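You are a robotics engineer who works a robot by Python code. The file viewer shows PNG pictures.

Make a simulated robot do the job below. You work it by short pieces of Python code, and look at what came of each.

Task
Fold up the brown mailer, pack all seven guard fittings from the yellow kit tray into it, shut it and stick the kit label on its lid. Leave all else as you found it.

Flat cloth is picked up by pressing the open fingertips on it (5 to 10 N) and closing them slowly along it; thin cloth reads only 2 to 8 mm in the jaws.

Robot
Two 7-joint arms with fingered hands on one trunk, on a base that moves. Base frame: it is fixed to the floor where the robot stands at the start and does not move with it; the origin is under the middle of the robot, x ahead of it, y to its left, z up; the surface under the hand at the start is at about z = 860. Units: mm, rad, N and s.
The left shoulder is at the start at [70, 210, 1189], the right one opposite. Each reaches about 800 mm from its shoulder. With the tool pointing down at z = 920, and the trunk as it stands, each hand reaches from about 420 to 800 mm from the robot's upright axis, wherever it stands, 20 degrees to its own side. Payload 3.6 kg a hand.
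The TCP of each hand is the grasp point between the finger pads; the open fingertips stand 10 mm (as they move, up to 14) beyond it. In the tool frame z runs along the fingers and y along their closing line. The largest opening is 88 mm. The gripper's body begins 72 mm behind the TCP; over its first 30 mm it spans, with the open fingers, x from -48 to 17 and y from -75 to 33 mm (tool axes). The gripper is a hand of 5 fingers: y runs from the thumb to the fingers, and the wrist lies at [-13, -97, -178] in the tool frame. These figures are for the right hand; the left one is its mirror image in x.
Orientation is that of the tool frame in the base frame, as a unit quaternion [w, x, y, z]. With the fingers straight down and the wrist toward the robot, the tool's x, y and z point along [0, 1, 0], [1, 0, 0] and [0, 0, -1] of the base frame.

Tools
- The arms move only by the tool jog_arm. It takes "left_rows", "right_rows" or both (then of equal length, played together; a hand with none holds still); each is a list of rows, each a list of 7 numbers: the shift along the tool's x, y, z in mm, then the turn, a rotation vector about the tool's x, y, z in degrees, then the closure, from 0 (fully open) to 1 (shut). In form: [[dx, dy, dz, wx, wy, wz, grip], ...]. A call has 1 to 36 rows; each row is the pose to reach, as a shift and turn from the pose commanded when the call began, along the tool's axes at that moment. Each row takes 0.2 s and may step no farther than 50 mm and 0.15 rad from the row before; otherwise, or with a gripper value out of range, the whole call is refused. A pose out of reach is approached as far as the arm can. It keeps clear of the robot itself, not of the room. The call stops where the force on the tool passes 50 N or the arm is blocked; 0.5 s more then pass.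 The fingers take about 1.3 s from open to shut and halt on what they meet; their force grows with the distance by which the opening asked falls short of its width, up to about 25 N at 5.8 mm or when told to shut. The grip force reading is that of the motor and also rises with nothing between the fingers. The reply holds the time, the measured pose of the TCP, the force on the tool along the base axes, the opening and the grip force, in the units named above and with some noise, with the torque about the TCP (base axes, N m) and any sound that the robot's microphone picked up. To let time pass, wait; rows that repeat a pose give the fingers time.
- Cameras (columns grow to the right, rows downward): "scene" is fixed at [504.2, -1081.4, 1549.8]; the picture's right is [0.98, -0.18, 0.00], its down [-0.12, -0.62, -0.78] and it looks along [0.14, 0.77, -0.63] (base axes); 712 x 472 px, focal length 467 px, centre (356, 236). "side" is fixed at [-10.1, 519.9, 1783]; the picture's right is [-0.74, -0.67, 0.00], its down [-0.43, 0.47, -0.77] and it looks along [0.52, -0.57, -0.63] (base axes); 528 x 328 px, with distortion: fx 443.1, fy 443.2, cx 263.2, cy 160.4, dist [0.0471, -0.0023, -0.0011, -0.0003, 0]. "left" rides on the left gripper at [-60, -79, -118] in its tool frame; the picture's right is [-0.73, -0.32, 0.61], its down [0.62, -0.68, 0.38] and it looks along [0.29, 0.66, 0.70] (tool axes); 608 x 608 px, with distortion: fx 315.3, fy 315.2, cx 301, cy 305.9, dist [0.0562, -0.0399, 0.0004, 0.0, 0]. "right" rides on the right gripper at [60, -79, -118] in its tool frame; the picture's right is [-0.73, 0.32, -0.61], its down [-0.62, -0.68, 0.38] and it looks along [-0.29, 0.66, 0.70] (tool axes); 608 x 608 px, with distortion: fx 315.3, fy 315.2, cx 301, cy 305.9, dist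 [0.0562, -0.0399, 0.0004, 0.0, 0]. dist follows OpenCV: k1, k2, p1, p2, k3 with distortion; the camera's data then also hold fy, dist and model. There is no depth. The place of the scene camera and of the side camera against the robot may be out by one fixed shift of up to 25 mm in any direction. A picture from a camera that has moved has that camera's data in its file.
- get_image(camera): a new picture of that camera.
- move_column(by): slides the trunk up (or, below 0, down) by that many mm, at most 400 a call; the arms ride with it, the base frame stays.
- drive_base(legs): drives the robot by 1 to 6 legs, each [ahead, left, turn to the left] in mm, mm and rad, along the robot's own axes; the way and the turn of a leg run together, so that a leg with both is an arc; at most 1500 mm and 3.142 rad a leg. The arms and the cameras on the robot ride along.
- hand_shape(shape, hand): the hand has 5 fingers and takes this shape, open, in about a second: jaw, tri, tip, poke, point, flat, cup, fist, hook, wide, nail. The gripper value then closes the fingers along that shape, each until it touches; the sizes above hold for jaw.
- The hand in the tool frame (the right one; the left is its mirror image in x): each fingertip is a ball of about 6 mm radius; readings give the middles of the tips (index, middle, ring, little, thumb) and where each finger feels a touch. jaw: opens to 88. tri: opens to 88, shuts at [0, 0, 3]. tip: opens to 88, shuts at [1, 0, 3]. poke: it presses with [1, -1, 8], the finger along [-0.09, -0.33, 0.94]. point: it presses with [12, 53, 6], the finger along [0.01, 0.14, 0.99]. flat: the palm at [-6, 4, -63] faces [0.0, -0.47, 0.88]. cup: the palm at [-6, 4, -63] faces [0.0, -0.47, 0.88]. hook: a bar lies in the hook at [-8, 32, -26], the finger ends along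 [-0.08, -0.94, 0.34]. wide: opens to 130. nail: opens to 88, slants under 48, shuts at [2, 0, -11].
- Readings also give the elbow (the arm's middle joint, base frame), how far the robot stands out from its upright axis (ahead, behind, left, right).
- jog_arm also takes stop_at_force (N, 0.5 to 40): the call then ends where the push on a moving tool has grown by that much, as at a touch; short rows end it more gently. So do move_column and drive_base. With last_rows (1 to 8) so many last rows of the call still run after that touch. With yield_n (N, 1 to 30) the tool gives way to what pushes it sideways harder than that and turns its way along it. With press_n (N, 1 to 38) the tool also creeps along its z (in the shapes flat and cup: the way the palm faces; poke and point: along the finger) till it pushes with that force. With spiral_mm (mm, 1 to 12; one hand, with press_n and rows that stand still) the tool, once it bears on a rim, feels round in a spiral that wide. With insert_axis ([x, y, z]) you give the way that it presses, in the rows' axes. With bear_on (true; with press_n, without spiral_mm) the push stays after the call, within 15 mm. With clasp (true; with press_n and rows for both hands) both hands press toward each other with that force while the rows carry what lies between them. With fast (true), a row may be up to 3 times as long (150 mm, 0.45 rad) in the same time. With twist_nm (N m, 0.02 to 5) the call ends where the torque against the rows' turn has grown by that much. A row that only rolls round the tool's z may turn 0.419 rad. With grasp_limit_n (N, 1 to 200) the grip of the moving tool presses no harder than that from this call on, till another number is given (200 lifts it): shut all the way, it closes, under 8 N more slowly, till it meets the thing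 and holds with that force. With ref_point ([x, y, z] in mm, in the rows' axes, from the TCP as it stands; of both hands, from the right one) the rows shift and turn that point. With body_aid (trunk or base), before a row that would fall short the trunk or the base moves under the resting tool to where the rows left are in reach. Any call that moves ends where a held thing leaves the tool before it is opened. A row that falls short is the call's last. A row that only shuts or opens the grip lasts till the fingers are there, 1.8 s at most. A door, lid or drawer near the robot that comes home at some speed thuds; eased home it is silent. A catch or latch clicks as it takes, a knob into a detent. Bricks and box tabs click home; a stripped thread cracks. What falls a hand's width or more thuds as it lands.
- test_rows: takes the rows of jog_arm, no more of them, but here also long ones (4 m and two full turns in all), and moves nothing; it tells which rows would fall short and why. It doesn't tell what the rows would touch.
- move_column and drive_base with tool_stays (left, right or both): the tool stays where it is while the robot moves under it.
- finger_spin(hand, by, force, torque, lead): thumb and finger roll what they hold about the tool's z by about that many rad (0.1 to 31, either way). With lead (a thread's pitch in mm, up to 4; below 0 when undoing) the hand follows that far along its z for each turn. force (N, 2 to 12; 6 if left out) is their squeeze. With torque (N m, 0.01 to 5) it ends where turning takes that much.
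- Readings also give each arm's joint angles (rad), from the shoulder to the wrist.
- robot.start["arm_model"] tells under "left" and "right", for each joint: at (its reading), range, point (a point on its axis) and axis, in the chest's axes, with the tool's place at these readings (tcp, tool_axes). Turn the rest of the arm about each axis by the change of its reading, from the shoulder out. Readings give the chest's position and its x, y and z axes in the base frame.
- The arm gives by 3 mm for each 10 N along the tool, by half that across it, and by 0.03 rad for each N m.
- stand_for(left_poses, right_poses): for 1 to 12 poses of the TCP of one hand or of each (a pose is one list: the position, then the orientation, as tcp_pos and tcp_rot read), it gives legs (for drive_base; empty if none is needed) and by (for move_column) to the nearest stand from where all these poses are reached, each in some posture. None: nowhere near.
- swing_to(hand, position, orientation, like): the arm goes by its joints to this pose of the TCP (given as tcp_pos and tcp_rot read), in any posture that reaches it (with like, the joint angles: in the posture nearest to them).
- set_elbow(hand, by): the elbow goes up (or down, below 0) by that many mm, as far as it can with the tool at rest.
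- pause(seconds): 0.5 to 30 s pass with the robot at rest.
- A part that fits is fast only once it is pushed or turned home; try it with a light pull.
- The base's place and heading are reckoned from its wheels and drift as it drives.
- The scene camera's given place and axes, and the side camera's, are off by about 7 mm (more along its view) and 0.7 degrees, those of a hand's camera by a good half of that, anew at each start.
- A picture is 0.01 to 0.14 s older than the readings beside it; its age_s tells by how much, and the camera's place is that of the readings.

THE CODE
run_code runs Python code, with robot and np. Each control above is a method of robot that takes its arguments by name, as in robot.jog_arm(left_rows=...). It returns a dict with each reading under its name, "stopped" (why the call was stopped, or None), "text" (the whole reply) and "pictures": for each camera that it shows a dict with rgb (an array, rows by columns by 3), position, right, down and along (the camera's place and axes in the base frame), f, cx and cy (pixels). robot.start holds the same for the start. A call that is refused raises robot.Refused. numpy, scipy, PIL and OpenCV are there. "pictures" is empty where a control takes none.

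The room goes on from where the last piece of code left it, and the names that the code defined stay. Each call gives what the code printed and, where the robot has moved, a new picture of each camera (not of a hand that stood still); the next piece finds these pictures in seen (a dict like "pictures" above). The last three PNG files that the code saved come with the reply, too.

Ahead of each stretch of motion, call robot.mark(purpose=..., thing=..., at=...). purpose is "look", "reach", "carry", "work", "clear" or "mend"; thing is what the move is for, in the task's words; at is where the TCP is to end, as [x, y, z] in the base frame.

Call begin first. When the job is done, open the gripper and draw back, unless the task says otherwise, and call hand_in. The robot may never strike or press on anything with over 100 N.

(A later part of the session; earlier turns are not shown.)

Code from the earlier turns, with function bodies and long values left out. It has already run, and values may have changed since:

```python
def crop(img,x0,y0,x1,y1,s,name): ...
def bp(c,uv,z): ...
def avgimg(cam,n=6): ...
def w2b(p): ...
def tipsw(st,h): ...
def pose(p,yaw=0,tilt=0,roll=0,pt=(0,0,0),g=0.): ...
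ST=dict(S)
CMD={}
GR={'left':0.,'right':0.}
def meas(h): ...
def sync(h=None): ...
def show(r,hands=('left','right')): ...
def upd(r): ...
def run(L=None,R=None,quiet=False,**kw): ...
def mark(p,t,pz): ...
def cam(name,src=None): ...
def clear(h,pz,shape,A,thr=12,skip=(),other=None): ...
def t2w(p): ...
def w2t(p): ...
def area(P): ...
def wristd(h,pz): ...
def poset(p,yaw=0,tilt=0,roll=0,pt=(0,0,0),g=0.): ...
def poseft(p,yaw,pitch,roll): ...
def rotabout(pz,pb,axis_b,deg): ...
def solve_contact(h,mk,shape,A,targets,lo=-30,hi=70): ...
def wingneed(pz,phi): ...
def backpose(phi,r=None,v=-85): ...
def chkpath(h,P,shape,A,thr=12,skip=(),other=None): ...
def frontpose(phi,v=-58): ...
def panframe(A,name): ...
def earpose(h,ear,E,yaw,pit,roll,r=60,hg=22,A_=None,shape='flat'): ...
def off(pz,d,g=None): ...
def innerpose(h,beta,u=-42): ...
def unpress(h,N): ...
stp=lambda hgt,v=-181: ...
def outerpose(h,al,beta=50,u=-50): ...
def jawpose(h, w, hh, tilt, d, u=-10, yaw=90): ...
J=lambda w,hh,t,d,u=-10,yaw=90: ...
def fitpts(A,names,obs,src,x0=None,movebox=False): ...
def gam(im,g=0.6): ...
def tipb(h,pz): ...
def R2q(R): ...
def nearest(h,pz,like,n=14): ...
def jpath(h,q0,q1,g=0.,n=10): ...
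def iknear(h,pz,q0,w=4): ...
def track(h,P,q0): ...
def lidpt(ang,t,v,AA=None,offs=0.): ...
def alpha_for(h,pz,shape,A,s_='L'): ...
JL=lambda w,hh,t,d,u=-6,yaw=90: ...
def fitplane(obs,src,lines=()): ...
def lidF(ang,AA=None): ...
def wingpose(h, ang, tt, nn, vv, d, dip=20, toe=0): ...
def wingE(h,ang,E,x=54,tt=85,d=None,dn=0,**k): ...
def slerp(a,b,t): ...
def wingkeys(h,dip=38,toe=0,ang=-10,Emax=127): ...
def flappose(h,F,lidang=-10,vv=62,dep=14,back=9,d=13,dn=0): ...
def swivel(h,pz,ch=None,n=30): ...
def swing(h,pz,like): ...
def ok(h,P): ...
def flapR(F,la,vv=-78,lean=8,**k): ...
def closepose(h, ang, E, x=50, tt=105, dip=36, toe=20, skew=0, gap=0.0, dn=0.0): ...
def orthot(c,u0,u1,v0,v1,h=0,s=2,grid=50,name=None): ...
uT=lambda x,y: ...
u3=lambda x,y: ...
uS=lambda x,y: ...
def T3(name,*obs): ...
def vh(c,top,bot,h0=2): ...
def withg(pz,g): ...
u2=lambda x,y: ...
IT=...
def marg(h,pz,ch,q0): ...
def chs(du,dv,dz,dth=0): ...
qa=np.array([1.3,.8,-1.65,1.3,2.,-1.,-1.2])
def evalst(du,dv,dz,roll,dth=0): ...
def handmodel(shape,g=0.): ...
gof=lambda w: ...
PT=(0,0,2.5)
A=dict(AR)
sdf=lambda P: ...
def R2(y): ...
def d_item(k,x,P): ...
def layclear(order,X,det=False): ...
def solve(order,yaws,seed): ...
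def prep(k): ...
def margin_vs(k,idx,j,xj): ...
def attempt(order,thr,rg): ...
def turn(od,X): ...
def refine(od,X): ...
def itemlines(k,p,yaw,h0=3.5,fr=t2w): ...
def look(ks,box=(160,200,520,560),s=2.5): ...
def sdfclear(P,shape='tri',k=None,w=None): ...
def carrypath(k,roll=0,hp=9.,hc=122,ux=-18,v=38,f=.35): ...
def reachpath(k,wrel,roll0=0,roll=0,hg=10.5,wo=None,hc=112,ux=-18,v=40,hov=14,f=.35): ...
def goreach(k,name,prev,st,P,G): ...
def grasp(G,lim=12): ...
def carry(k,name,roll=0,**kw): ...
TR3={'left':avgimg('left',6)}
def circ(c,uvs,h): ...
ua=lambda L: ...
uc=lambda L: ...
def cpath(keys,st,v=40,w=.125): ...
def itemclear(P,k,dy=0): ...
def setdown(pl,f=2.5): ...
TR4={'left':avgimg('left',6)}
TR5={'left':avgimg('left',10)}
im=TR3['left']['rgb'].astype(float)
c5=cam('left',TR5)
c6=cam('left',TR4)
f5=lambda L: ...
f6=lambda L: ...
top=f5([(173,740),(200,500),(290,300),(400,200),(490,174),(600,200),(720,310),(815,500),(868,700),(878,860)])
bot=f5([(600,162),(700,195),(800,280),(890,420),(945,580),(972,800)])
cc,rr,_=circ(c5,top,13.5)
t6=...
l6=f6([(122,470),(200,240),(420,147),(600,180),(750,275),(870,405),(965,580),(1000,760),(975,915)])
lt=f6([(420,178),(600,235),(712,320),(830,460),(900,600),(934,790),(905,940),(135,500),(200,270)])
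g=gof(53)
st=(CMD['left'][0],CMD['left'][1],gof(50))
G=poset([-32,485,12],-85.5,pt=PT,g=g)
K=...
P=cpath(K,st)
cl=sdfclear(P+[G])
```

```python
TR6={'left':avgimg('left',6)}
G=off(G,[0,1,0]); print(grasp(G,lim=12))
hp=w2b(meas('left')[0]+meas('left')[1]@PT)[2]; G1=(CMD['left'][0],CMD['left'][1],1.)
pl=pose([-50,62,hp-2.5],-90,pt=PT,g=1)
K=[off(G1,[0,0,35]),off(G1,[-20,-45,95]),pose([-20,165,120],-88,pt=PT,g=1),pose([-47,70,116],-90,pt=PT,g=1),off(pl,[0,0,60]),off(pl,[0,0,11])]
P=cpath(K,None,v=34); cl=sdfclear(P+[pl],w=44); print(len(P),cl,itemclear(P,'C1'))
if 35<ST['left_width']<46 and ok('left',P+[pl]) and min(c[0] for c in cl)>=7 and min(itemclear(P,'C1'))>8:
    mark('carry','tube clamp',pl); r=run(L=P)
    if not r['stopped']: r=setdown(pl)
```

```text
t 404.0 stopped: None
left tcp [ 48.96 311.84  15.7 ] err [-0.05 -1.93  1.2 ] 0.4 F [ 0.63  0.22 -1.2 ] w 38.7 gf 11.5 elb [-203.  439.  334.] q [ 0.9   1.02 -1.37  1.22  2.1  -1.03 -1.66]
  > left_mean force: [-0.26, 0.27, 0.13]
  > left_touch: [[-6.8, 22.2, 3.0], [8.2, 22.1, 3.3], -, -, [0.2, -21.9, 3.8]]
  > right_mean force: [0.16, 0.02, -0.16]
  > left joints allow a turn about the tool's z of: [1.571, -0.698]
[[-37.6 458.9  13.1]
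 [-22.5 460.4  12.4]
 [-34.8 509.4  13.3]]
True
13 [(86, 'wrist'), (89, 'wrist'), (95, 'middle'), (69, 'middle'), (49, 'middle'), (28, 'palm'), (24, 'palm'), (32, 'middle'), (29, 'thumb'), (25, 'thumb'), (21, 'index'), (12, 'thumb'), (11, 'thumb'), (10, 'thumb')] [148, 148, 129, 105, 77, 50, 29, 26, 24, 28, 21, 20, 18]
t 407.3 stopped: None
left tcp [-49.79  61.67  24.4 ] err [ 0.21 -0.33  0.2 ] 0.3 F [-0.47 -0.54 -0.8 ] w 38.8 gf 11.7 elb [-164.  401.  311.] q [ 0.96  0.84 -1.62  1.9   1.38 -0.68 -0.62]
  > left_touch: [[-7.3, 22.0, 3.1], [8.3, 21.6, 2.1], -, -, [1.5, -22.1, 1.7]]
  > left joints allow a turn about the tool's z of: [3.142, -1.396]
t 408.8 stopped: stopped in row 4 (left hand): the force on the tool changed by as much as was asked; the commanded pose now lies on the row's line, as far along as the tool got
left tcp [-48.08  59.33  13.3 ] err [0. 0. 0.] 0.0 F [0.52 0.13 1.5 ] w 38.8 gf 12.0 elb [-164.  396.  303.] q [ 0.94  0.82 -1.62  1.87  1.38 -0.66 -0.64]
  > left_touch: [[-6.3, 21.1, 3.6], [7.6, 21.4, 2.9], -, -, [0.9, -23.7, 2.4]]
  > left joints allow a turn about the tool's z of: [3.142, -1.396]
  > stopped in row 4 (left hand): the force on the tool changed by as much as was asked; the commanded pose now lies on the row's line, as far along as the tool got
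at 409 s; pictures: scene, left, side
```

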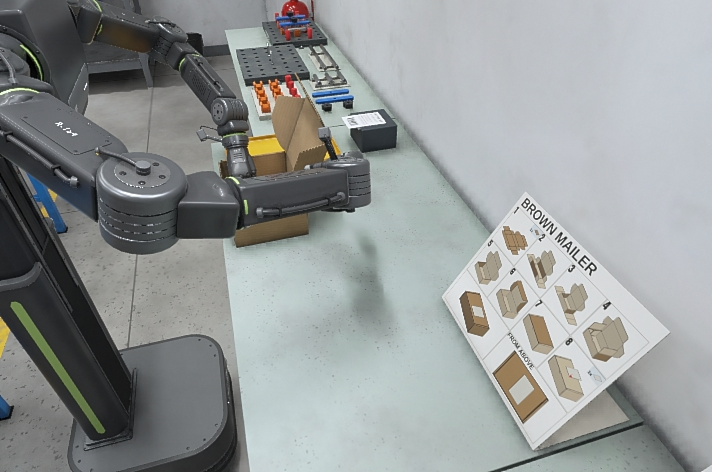

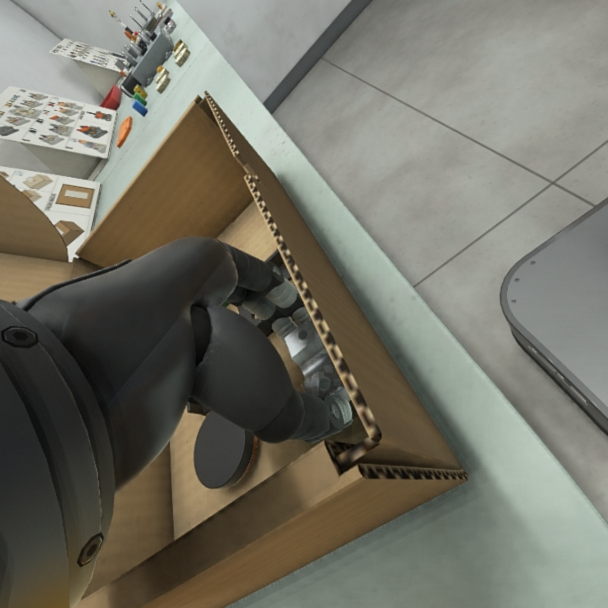

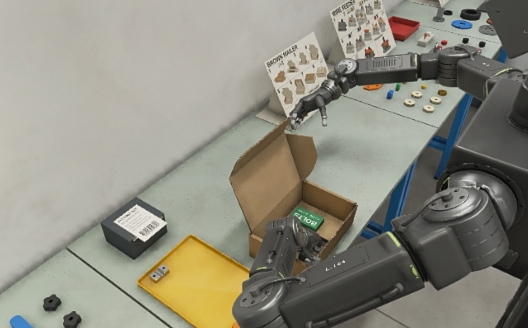

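```python
c7=cam('left',TR6); g=gof(53); st=(CMD['left'][0],CMD['left'][1],gof(50))
G=poset([148.7,480,14.3],-91.3,roll=21,pt=PT,g=g); Gh=off(G,[0,0,112])
K=[pose([-47,58,60],-90,pt=PT,g=gof(50)),pose([-42,65,112],-90,pt=PT,g=g),pose([-20,170,120],-90,roll=5,pt=PT,g=g),pose([90,285,125],-92,roll=15,pt=PT,g=g),Gh]
P=cpath(K,st); cl=sdfclear(P); print(len(P),cl)
print(np.array(track('left',P,np.array(ST['left_joint angles']))).round(2)[[-3,-1]], marg('left',G,chs(0,0,-96),qa))
pr=meas('right'); print([clear('right',(pr[0]+[0,0,-dz],pr[1],.15),'jaw',A,thr=40)[:2] for dz in (0,50,100)])
if ok('left',P) and min(c[0] for c in cl)>=7:
    r=goreach('C2','tube clamp','tube clamp',st,P,G); c=look(['C2'],box=(200,260,500,560),s=3)
```

```text
14 [(14, 'thumb'), (22, 'thumb'), (23, 'thumb'), (29, 'thumb'), (29, 'index'), (24, 'little'), (32, 'ring'), (41, 'middle'), (67, 'middle'), (94, 'index'), (107, 'wrist'), (112, 'cam'), (115, 'cam'), (119, 'cam')]
[[ 1.14  0.91 -1.3   1.08  2.06 -1.08 -1.79]
 [ 1.22  0.64 -1.27  0.57  2.09 -1.21 -2.02]] (0.21, array([ 1.22,  0.61, -1.35,  0.49,  2.17, -1.2 , -2.09]))
[[], [], []]
t 413.3 stopped: None
left tcp [229.38 306.38 129.9 ] err [0.69 1.69 1.27] 0.4 F [ 0.69 -0.09  0.8 ] w 53.1 gf 0.0 elb [-105.  355.  361.] q [ 1.21  0.66 -1.24  0.59  2.07 -1.22 -2.02]
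  > left joints allow a turn about the tool's z of: [0.175, -0.873]
at 413 s; pictures: scene, left, side, a.png
```

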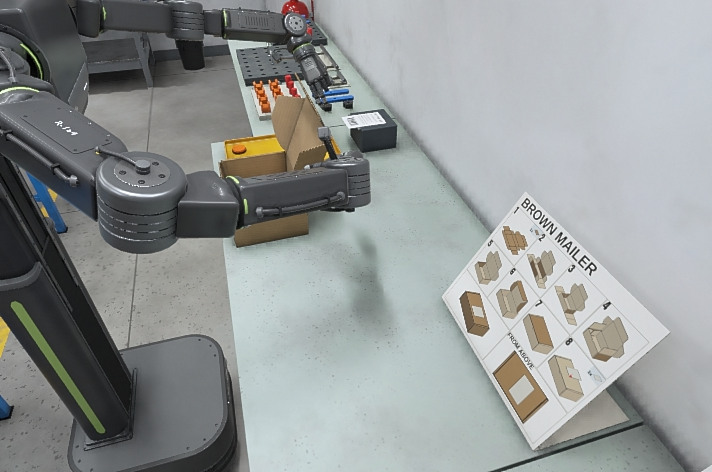

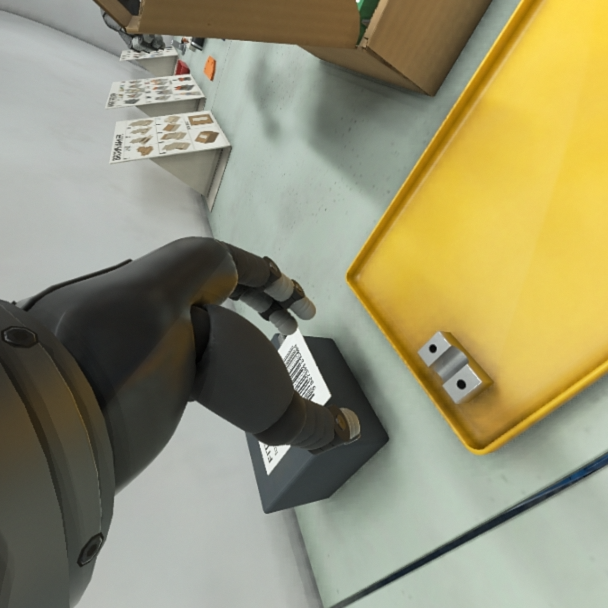

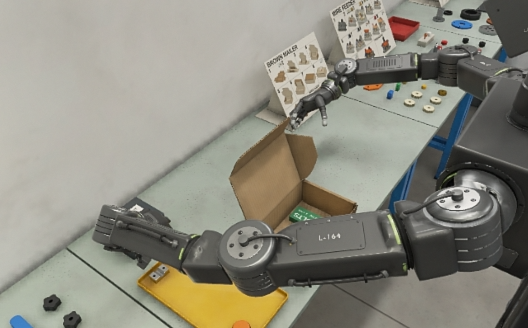

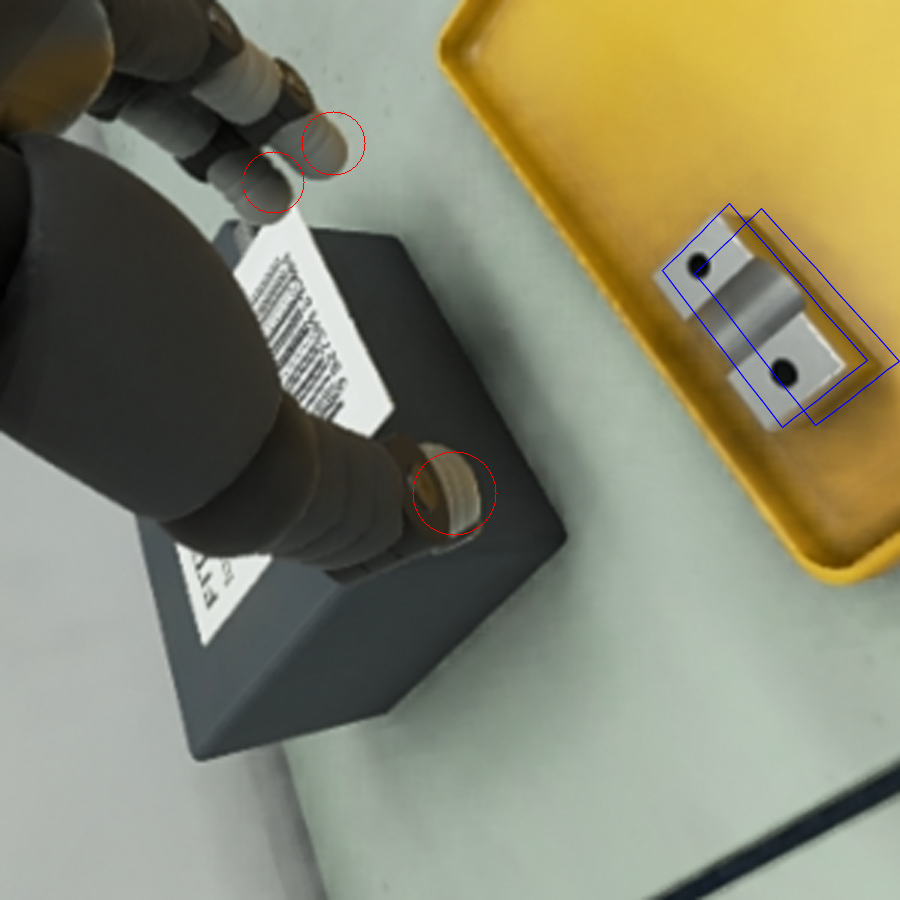

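```python
LAB6={'left':avgimg('left',6)}
def column(by,**k):
    r=robot.move_column(by=by,**k); upd(r)
    for h in ('left','right'): CMD[h]=(CMD[h][0]+[0,0,by],CMD[h][1])
    if r['stopped']: sync()
    show(r); return r
mark('reach','tube clamp',G); r=column(-98); c=look(['C2'],box=(200,240,460,500),s=3.5)
print(w2t(tipsw(ST,'left'))[[0,1,4]].round(1))
```

```text
t 415.1 stopped: None
left tcp [228.68 306.37  31.8 ] err [-0.02  1.68  1.17] 0.6 F [-0.47  0.26 -0.1 ] w 53.1 gf 0.0 elb [-103.  356.  265.] q [ 1.23  0.66 -1.28  0.59  2.1  -1.21 -2.02]
right tcp [ 118.64 -197.69  124.8 ] err [ 0.36 -2.27  5.11] 0.3 F [ 0.03  0.2  -0.4 ] w 74.7 gf 0.1 elb [-172. -458.  273.] q [ 1.19  0.94 -1.44  1.32  2.61 -0.93 -0.13]
[[141.  450.4  26.2]
 [153.9 447.9  31.7]
 [150.2 514.1  28.8]]
at 415 s; pictures: scene, right, left, side, a.png
```

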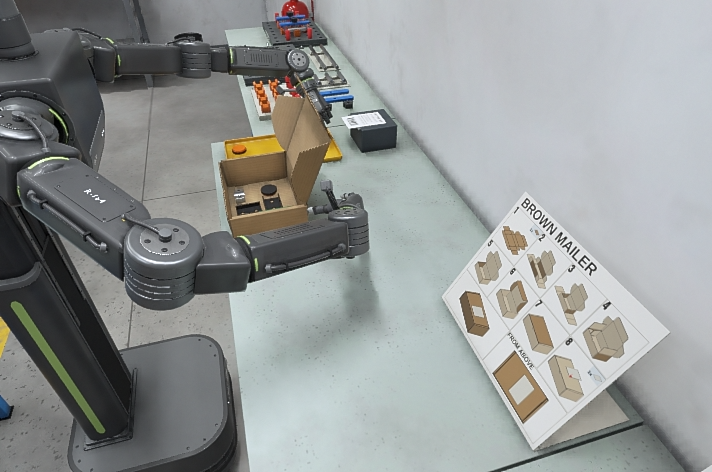

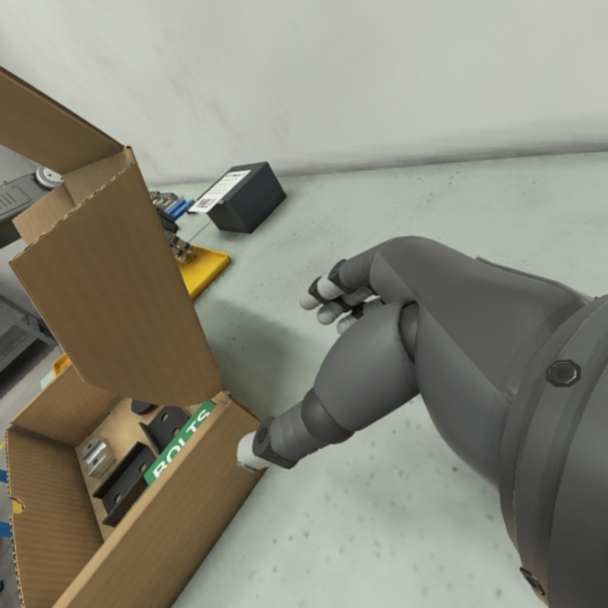

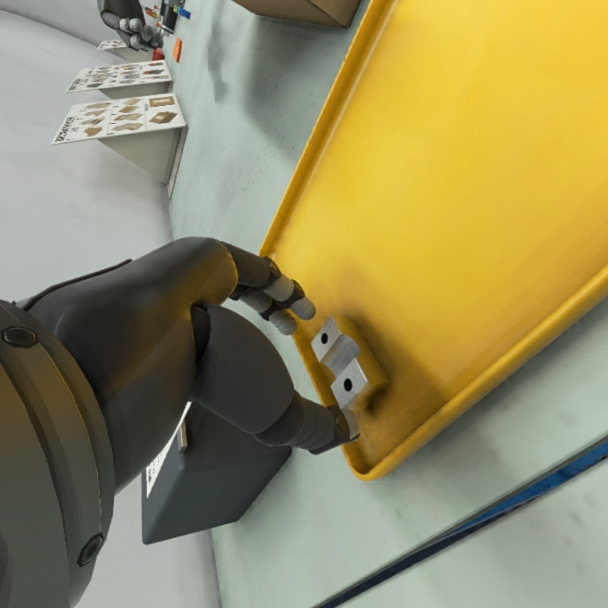

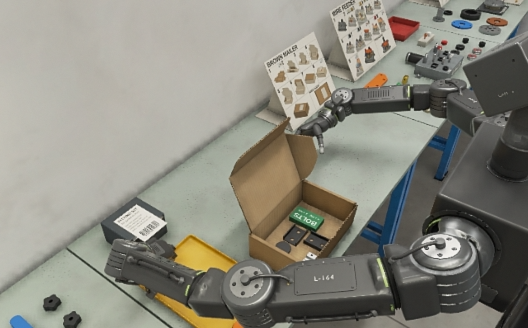

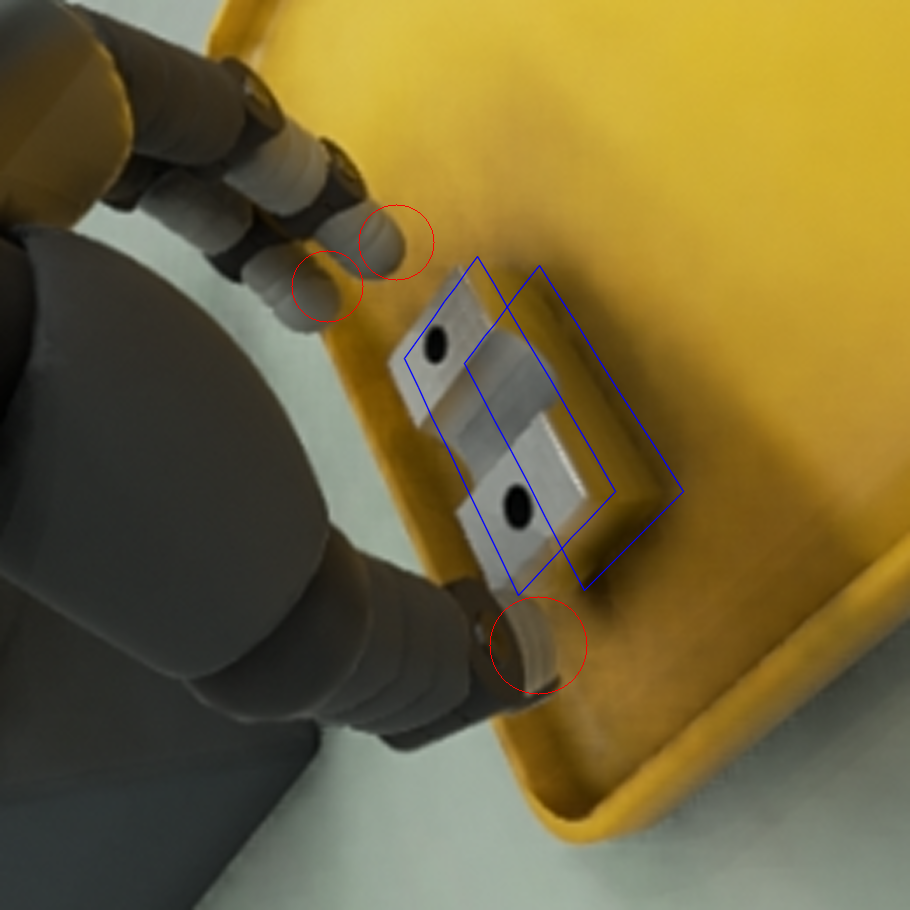

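```python
G=off(G,[0.5,-1.5,-0.8]); print(grasp(G,lim=12))
hp=w2b(meas('left')[0]+meas('left')[1]@PT)[2]
pl=pose([-15,63,hp-2.5],-90,roll=21,pt=PT,g=1); print(sdfclear([pl,off(pl,[0,0,30]),off(pl,[0,0,60])],w=52))
```

```text
t 418.2 stopped: None
left tcp [228.83 304.43  16.7 ] err [-0.37  1.24  0.87] 0.6 F [ 0.43  0.95 -0.1 ] w 38.9 gf 12.3 elb [-100.  347.  257.] q [ 1.2   0.63 -1.27  0.54  2.1  -1.21 -2.06]
  > left_mean force: [0.09, -0.01, 0.62]
  > left_touch: [[-7.6, 21.4, 4.5], [7.9, 20.5, 3.2], -, -, [0.3, -22.4, 2.0]]
  > right_mean force: [0.3, -0.16, 0.07]
  > left joints allow a turn about the tool's z of: [0.0, -0.873]
[[142.1 454.7  12. ]
 [155.2 454.1  16. ]
 [149.6 504.7  15.1]]
True
[(8, 'thumb'), (10, 'thumb'), (18, 'thumb')]
at 418 s; pictures: scene, left, side
```

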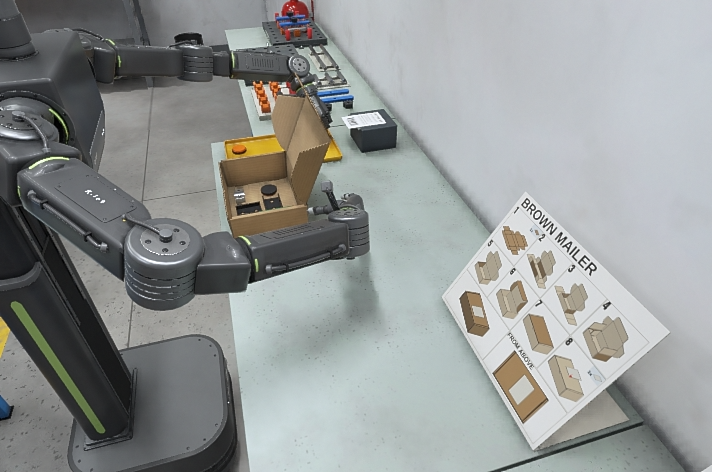

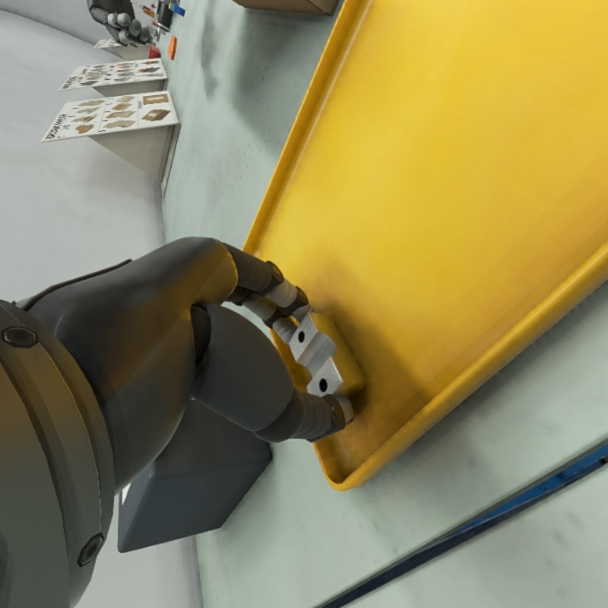

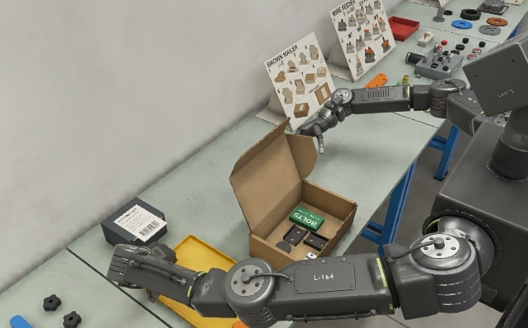

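```python
mark('carry','tube clamp',pl); r=column(98)
if not r['stopped']:
    K=[pose([100,285,118],-92,roll=21,pt=PT,g=1),pose([0,175,122],-90,roll=21,pt=PT,g=1),pose([-14,72,118],-90,roll=21,pt=PT,g=1),off(pl,[0,0,60]),off(pl,[0,0,11])]
    P=cpath(K,None,v=34); cl=sdfclear(P+[pl],w=44); print(len(P),cl,itemclear(P,'C2'))
    if ok('left',P+[pl]) and min(c[0] for c in cl)>=7 and min(itemclear(P,'C2'))>8:
        r=run(L=P)
        if not r['stopped']: r=setdown(pl)
```

```text
t 420.1 stopped: None
left tcp [228.4  304.99 113.9 ] err [-0.8   1.8   0.07] 0.6 F [ 0.89 -0.12 -0.4 ] w 37.6 gf 12.2 elb [-101.  351.  354.] q [ 1.2   0.64 -1.27  0.56  2.1  -1.2  -2.06]
right tcp [ 119.09 -197.35  220.3 ] err [ 0.8  -1.92  2.61] 0.2 F [-0.47  0.26  0.2 ] w 74.7 gf 0.1 elb [-173. -463.  367.] q [ 1.19  0.94 -1.44  1.31  2.61 -0.94 -0.14]
  > left_touch: [[-6.6, 21.0, 2.8], [7.1, 20.8, 2.7], -, -, [-0.6, -22.6, 2.8]]
15 [(115, 'cam'), (106, 'wrist'), (101, 'wrist'), (101, 'index'), (77, 'middle'), (50, 'middle'), (31, 'middle'), (24, 'ring'), (20, 'little'), (31, 'index'), (31, 'thumb'), (25, 'thumb'), (20, 'thumb'), (11, 'thumb'), (10, 'thumb'), (9, 'thumb')] [186, 168, 152, 135, 112, 86, 61, 45, 29, 24, 22, 27, 34, 35, 35]
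t 423.8 stopped: None
left tcp [-17.72  63.91  28.9 ] err [-1.83  0.91  3.7 ] 0.5 F [ 1.14  0.25 -0.5 ] w 37.2 gf 11.9 elb [-195.  413.  294.] q [ 0.82  0.89 -1.51  2.01  0.8  -0.57 -0.43]
  > left_touch: [[-6.5, 21.1, 3.2], [6.8, 21.1, 3.2], -, -, [-0.6, -23.2, 3.2]]
  > left joints allow a turn about the tool's z of: [3.316, -2.443]
t 425.3 stopped: stopped in row 4 (left hand): the force on the tool changed by as much as was asked; the commanded pose now lies on the row's line, as far along as the tool got
left tcp [-17.51  64.79  16.5 ] err [0. 0. 0.] 0.0 F [ 0.54 -0.47 -0.4 ] w 37.8 gf 12.2 elb [-191.  410.  289.] q [ 0.8   0.88 -1.52  1.98  0.79 -0.55 -0.43]
  > left_touch: [[-7.6, 20.9, 3.0], [6.1, 21.0, 2.6], -, -, [1.2, -22.6, 1.8]]
  > left joints allow a turn about the tool's z of: [3.316, -2.269]
  > stopped in row 4 (left hand): the force on the tool changed by as much as was asked; the commanded pose now lies on the row's line, as far along as the tool got
at 425 s; pictures: scene, right, left, side
```

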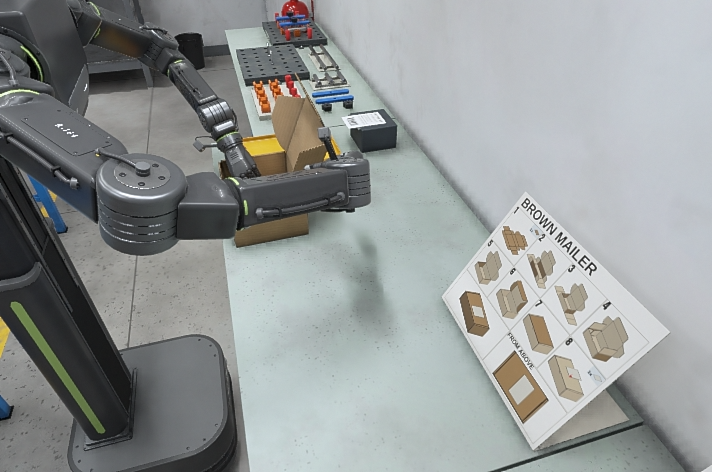

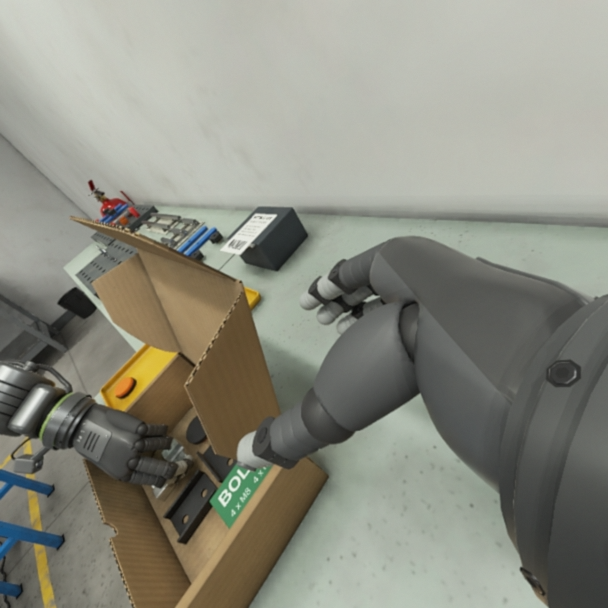

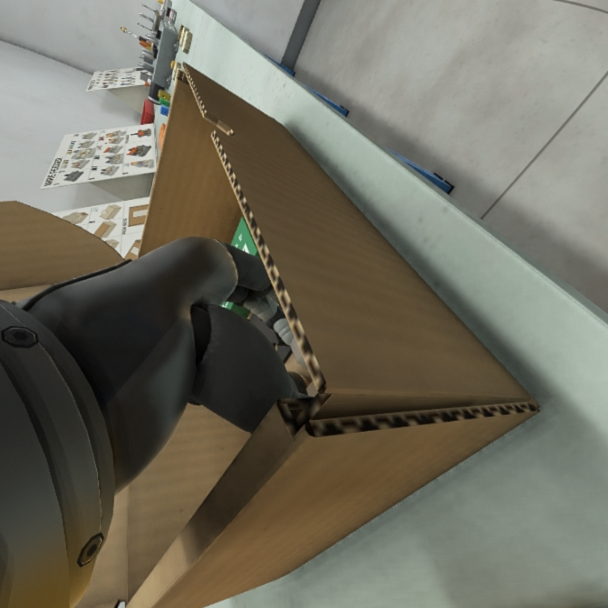

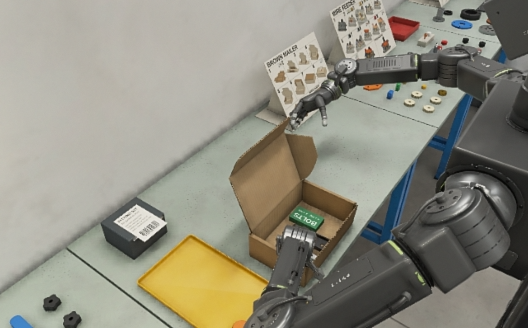

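```python
IT['D2']=([-101.8,474.6,9.5],-60); st=(CMD['left'][0],CMD['left'][1],gof(50))
H=poset([-101.8,474.6,48],-60,pt=PT,g=gof(80))
K=[pose([-16,62,60],-90,roll=21,pt=PT,g=gof(50)),pose([-17,68,112],-88,roll=18,pt=PT,g=gof(52)),pose([-20,170,118],-75,roll=8,pt=PT,g=gof(60)),off(H,[0,-30,45],gof(72)),H]
P=cpath(K,st); cl=sdfclear(P); print(len(P),cl)
if ok('left',P) and min(c[0] for c in cl)>=7:
    r=goreach('D2','reflector','tube clamp',st,P,off(H,[0,0,-45]))
    if not r['stopped']:
        r=robot.hand_shape(shape='nail',hand='left'); upd(r); GR['left']=0.; show(r,['left']); print(ST['left_fingertips']); c=look(['D2'])
```

```text
10 [(9, 'thumb'), (19, 'thumb'), (22, 'thumb'), (33, 'thumb'), (26, 'index'), (34, 'index'), (61, 'index'), (89, 'index'), (112, 'index'), (122, 'index')]
t 430.6 stopped: None
left tcp [-20.07 304.67  49.6 ] err [ 0.9  1.1 -0.9] 0.5 F [-0.26  0.34 -0.4 ] w 79.8 gf 0.1 elb [-287.  488.  386.] q [ 0.79  1.39 -1.4   1.81  1.92 -0.56 -1.04]
  > left joints allow a turn about the tool's z of: [2.793, -0.175]
t 431.5 stopped: None
left tcp [-20.09 304.48  49.7 ] err [ 0.87  0.9  -0.8 ] 0.5 F [-0.08 -0.59  0.6 ] w 83.1 gf 0.0 elb [-287.  488.  386.] q [ 0.79  1.39 -1.4   1.81  1.92 -0.56 -1.04]
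[[-1.4, 49.2, 2.0], [7.3, -3.1, -38.2], [21.4, -6.5, -46.8], [31.6, -6.9, -52.3], [-0.1, -48.9, 0.9]]
at 432 s; pictures: scene, left, side, a.png
```

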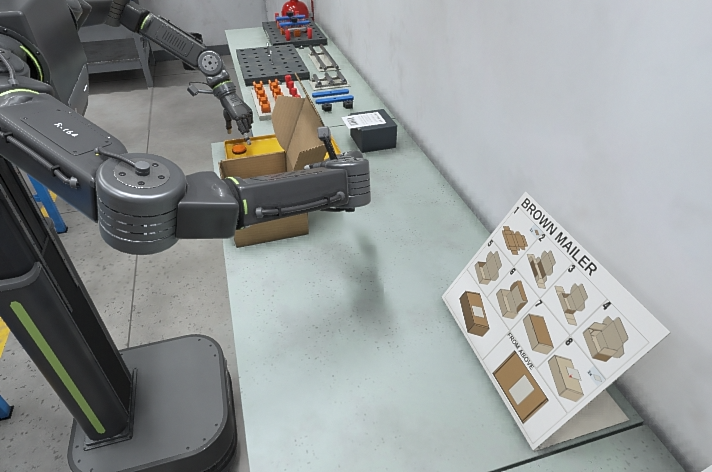

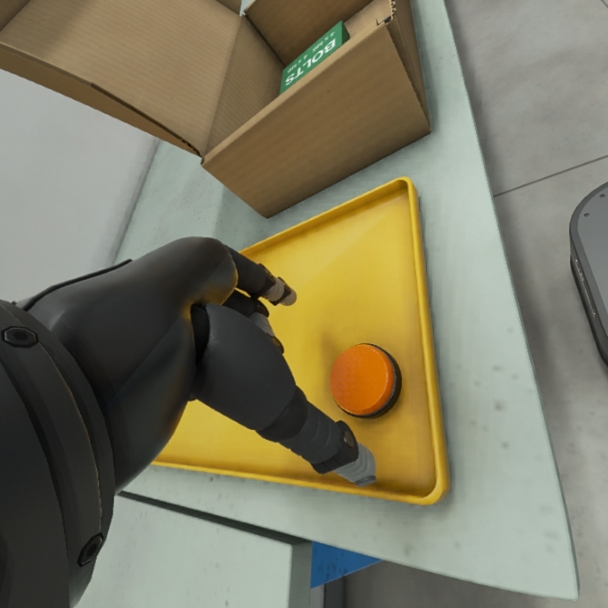

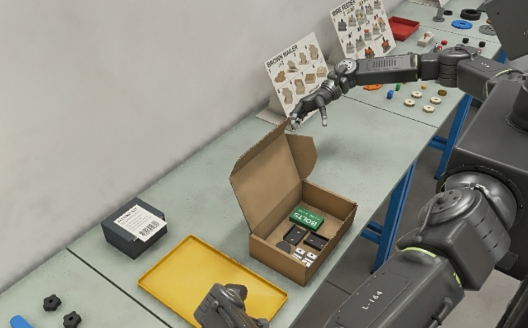

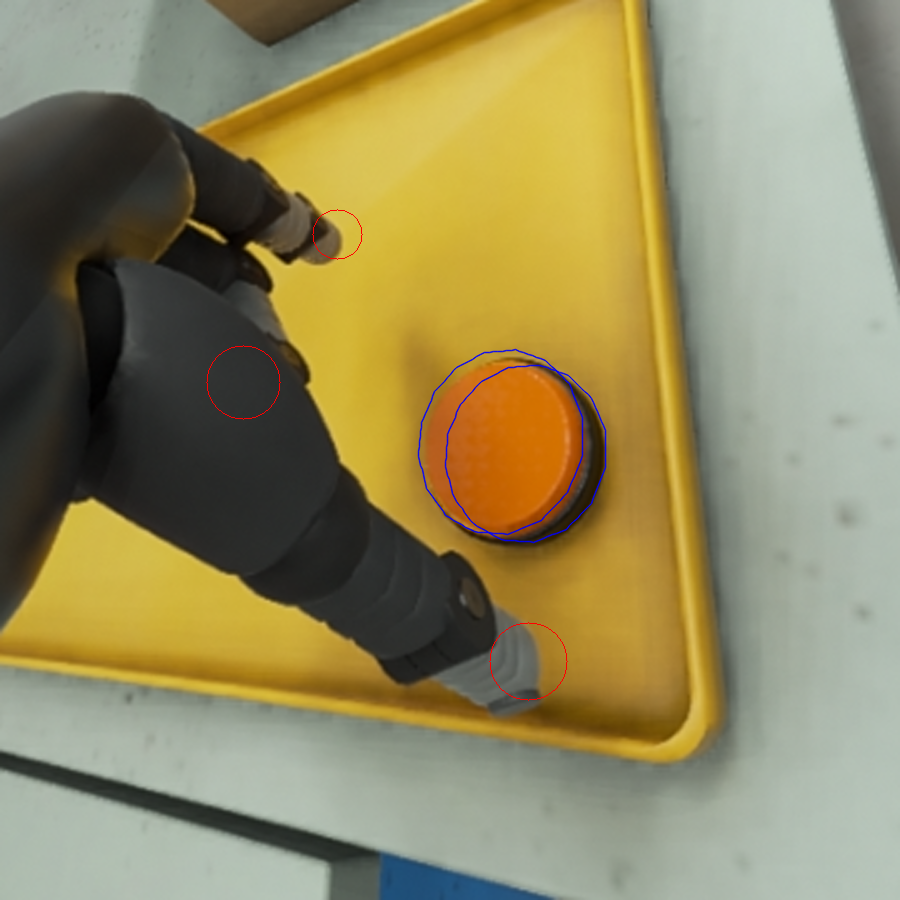

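```python
g=gof(47); H2=poset([-101.8,474.9,24],-60,pt=(-1,0,2.5),g=g)
r=run(L=[off(H2,[0,0,18],gof(70)),off(H2,[0,0,10],gof(55)),off(H2,[0,0,3]),H2]); print(ST['left_fingertips']); print(w2t(tipsw(ST,'left'))[[0,4]].round(1)); c=look(['D2'],box=(220,240,440,480),s=4)
cR_=cam('side',{'side':avgimg('side',4)})
```

```text
t 433.0 stopped: None
left tcp [-16.79 305.05  24.7 ] err [ 3.3   0.69 -1.8 ] 0.5 F [-0.83 -0.19  0.6 ] w 54.2 gf 4.7 elb [-277.  483.  370.] q [ 0.75  1.34 -1.4   1.74  1.94 -0.53 -1.1 ]
  > left joints allow a turn about the tool's z of: [2.793, -0.175]
[[0.8, 29.3, -9.6], [8.4, -4.3, -40.3], [21.4, -6.5, -46.8], [29.2, -7.2, -51.8], [-1.1, -35.7, -1.0]]
[[ -82.5  451.    34.3]
 [-116.2  506.7   25.7]]
at 433 s; pictures: scene, left, side, a.png
```

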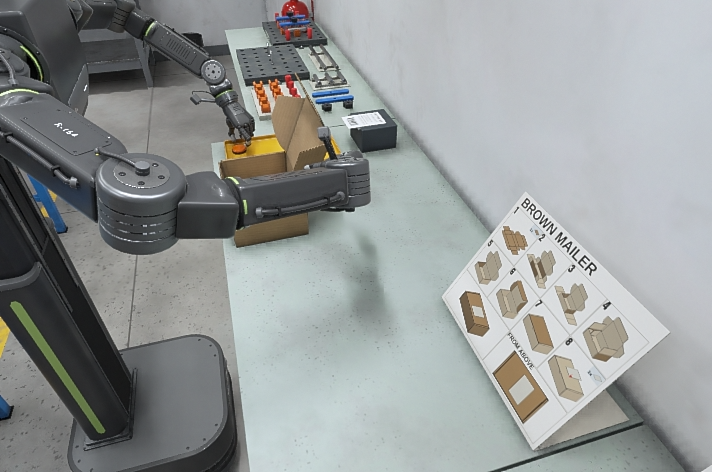

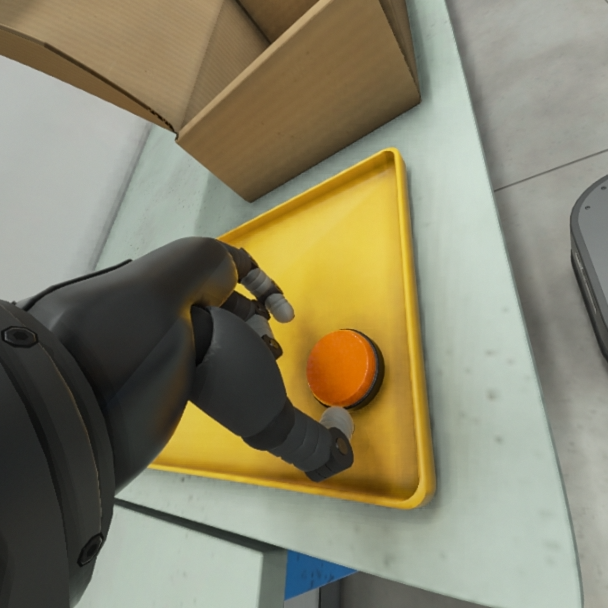

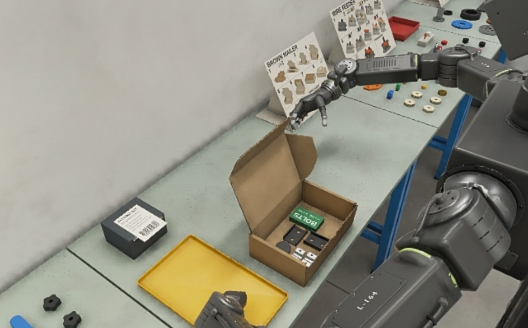

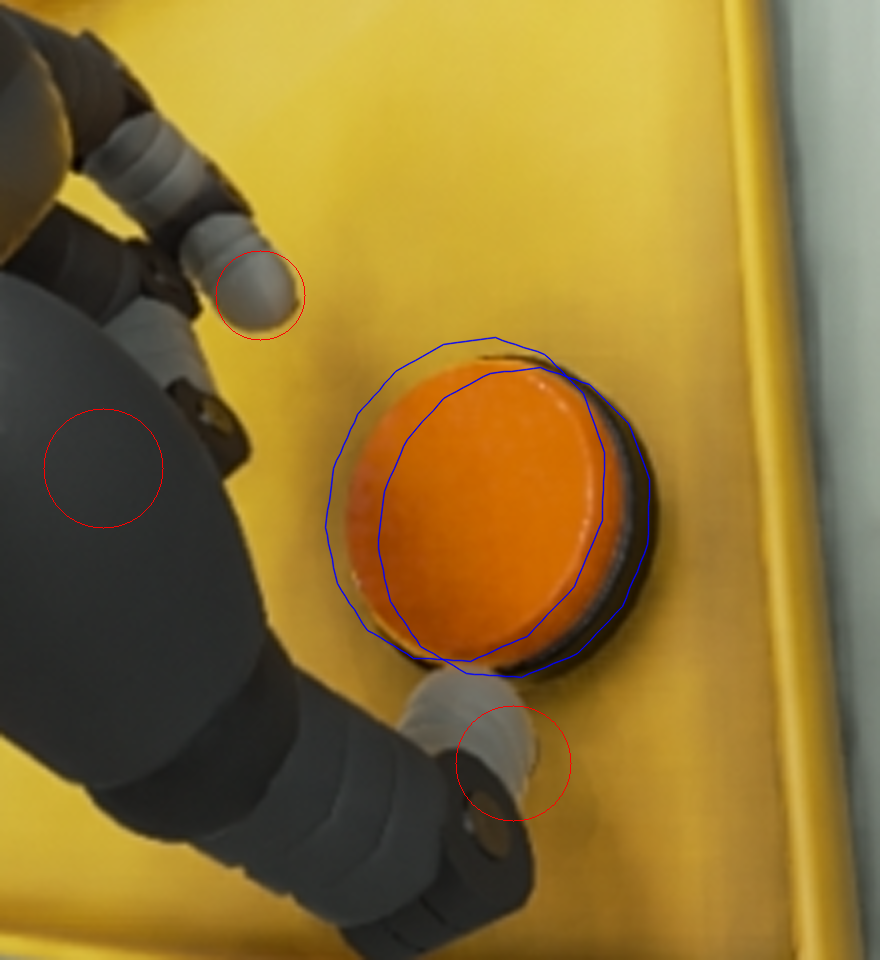

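```python
r=robot.get_image(camera='left'); print([k for k in r]); 
if 'left_fingertips' in r: upd(r)
else: r=robot.pause(seconds=0.5); upd(r)
show(r,['left']); print(ST['left_fingertips']); print(w2t(tipsw(ST,'left'))[[0,4]].round(1)); c=look(['D2'],box=(220,240,440,480),s=4)
f7=lambda L:np.array([((x+.5)/4-.5+220,(y+.5)/4-.5+240) for x,y in L])
print(circ(c,f7([(510,356),(580,378),(635,435),(659,510),(645,595),(590,660),(530,680)]),5.5))
```

```text
['stopped', 'text', 'taken', 'pictures']
t 433.6 stopped: None
left tcp [-16.69 305.04  24.9 ] err [ 3.4   0.67 -1.6 ] 0.5 F [ 0.13 -0.52 -0.3 ] w 47.6 gf 0.1 elb [-277.  483.  370.] q [ 0.75  1.34 -1.4   1.74  1.94 -0.53 -1.1 ]
  > left_mean force: [0.03, -0.15, 0.21]
  > right_mean force: [0.22, 0.44, 0.0]
[[-1.7, 25.7, -10.8], [6.5, -2.7, -40.1], [20.9, -5.6, -46.2], [30.5, -7.0, -53.6], [-0.8, -29.4, -9.0]]
[[ -86.4  452.9   35.7]
 [-112.7  501.3   33.9]]
(array([-102.5,  475.4]), np.float64(21.45), array([ 0.8, -0.7, -0.7,  0.1,  0.8,  0.4, -0.8]))
at 434 s; pictures: scene, left, side, a.png
```

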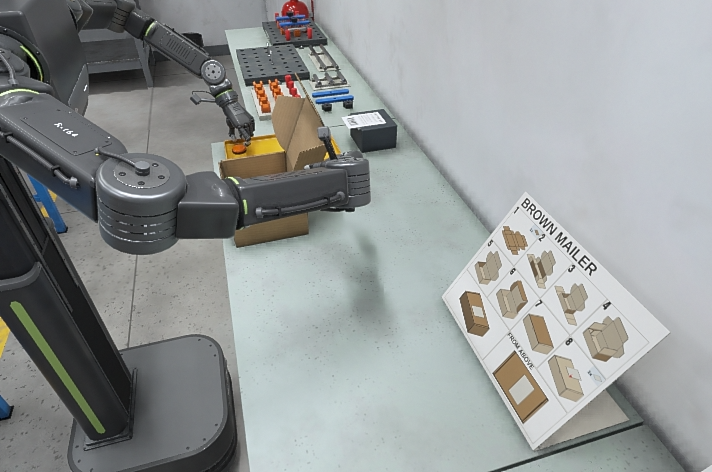

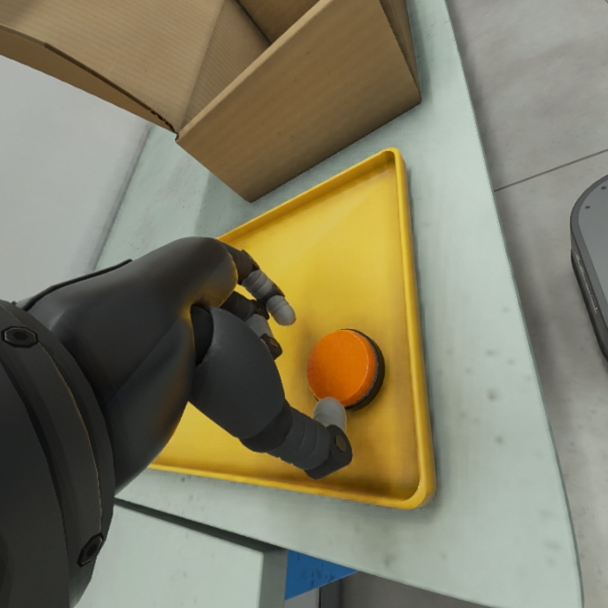

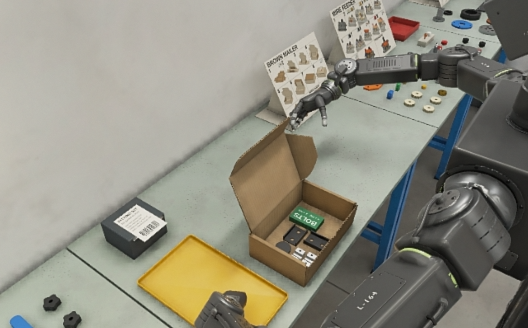

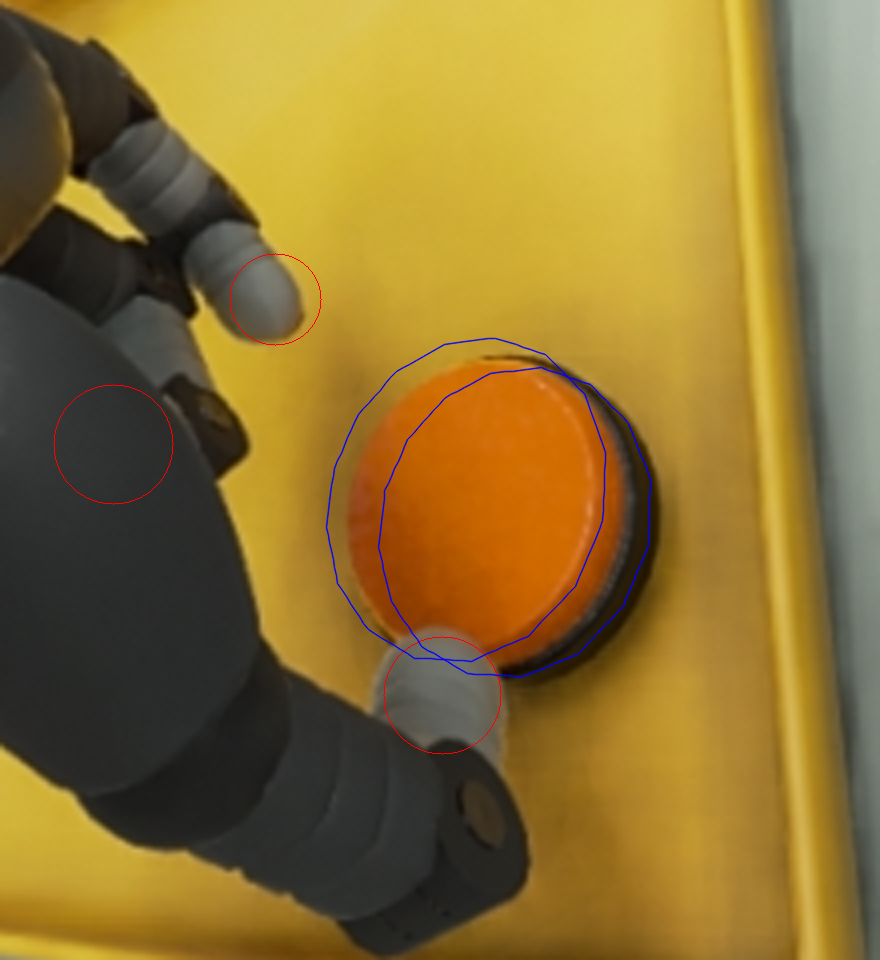

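```python
TM=np.array([-1.2,-1.9,-10.]); tgt=t2w([-102.8,475.6,0])
def tipmid(): p,R=meas('left'); return p+R@TM
e=tgt-tipmid(); e[2]=-11; Q=(CMD['left'][0]+e,CMD['left'][1],g)
r=run(L=[(CMD['left'][0]+e*[.8,.8,.5],Q[1],g),Q],quiet=True); print(w2t(tipmid()).round(1))
e=tgt-tipmid(); print(e[:2].round(1)); e[:2]*=.8; e[2]=0
r=run(L=[(Q[0]+e+[0,0,-dz],Q[1],g) for dz in (4,8,11,13,15,17)],stop_at_force=3); print(w2t(tipmid()).round(1)); c=look(['D2'],box=(220,240,440,480),s=4)
```

```text
[-104.4  474.4   24.5]
[1.5 1.4]
t 436.5 stopped: stopped in row 6 (left hand): the force on the tool changed by as much as was asked; the commanded pose now lies on the row's line, as far along as the tool got
left tcp [-21.37 304.74   0.7 ] err [0. 0. 0.] 0.0 F [ 1.06 -0.34 -0.6 ] w 47.6 gf 0.1 elb [-272.  482.  360.] q [ 0.76  1.3  -1.46  1.69  2.   -0.48 -1.18]
  > left joints allow a turn about the tool's z of: [2.793, -0.175]
  > stopped in row 6 (left hand): the force on the tool changed by as much as was asked; the commanded pose now lies on the row's line, as far along as the tool got
[-104.2  476.8   10.7]
at 436 s; pictures: scene, left, side, a.png
```

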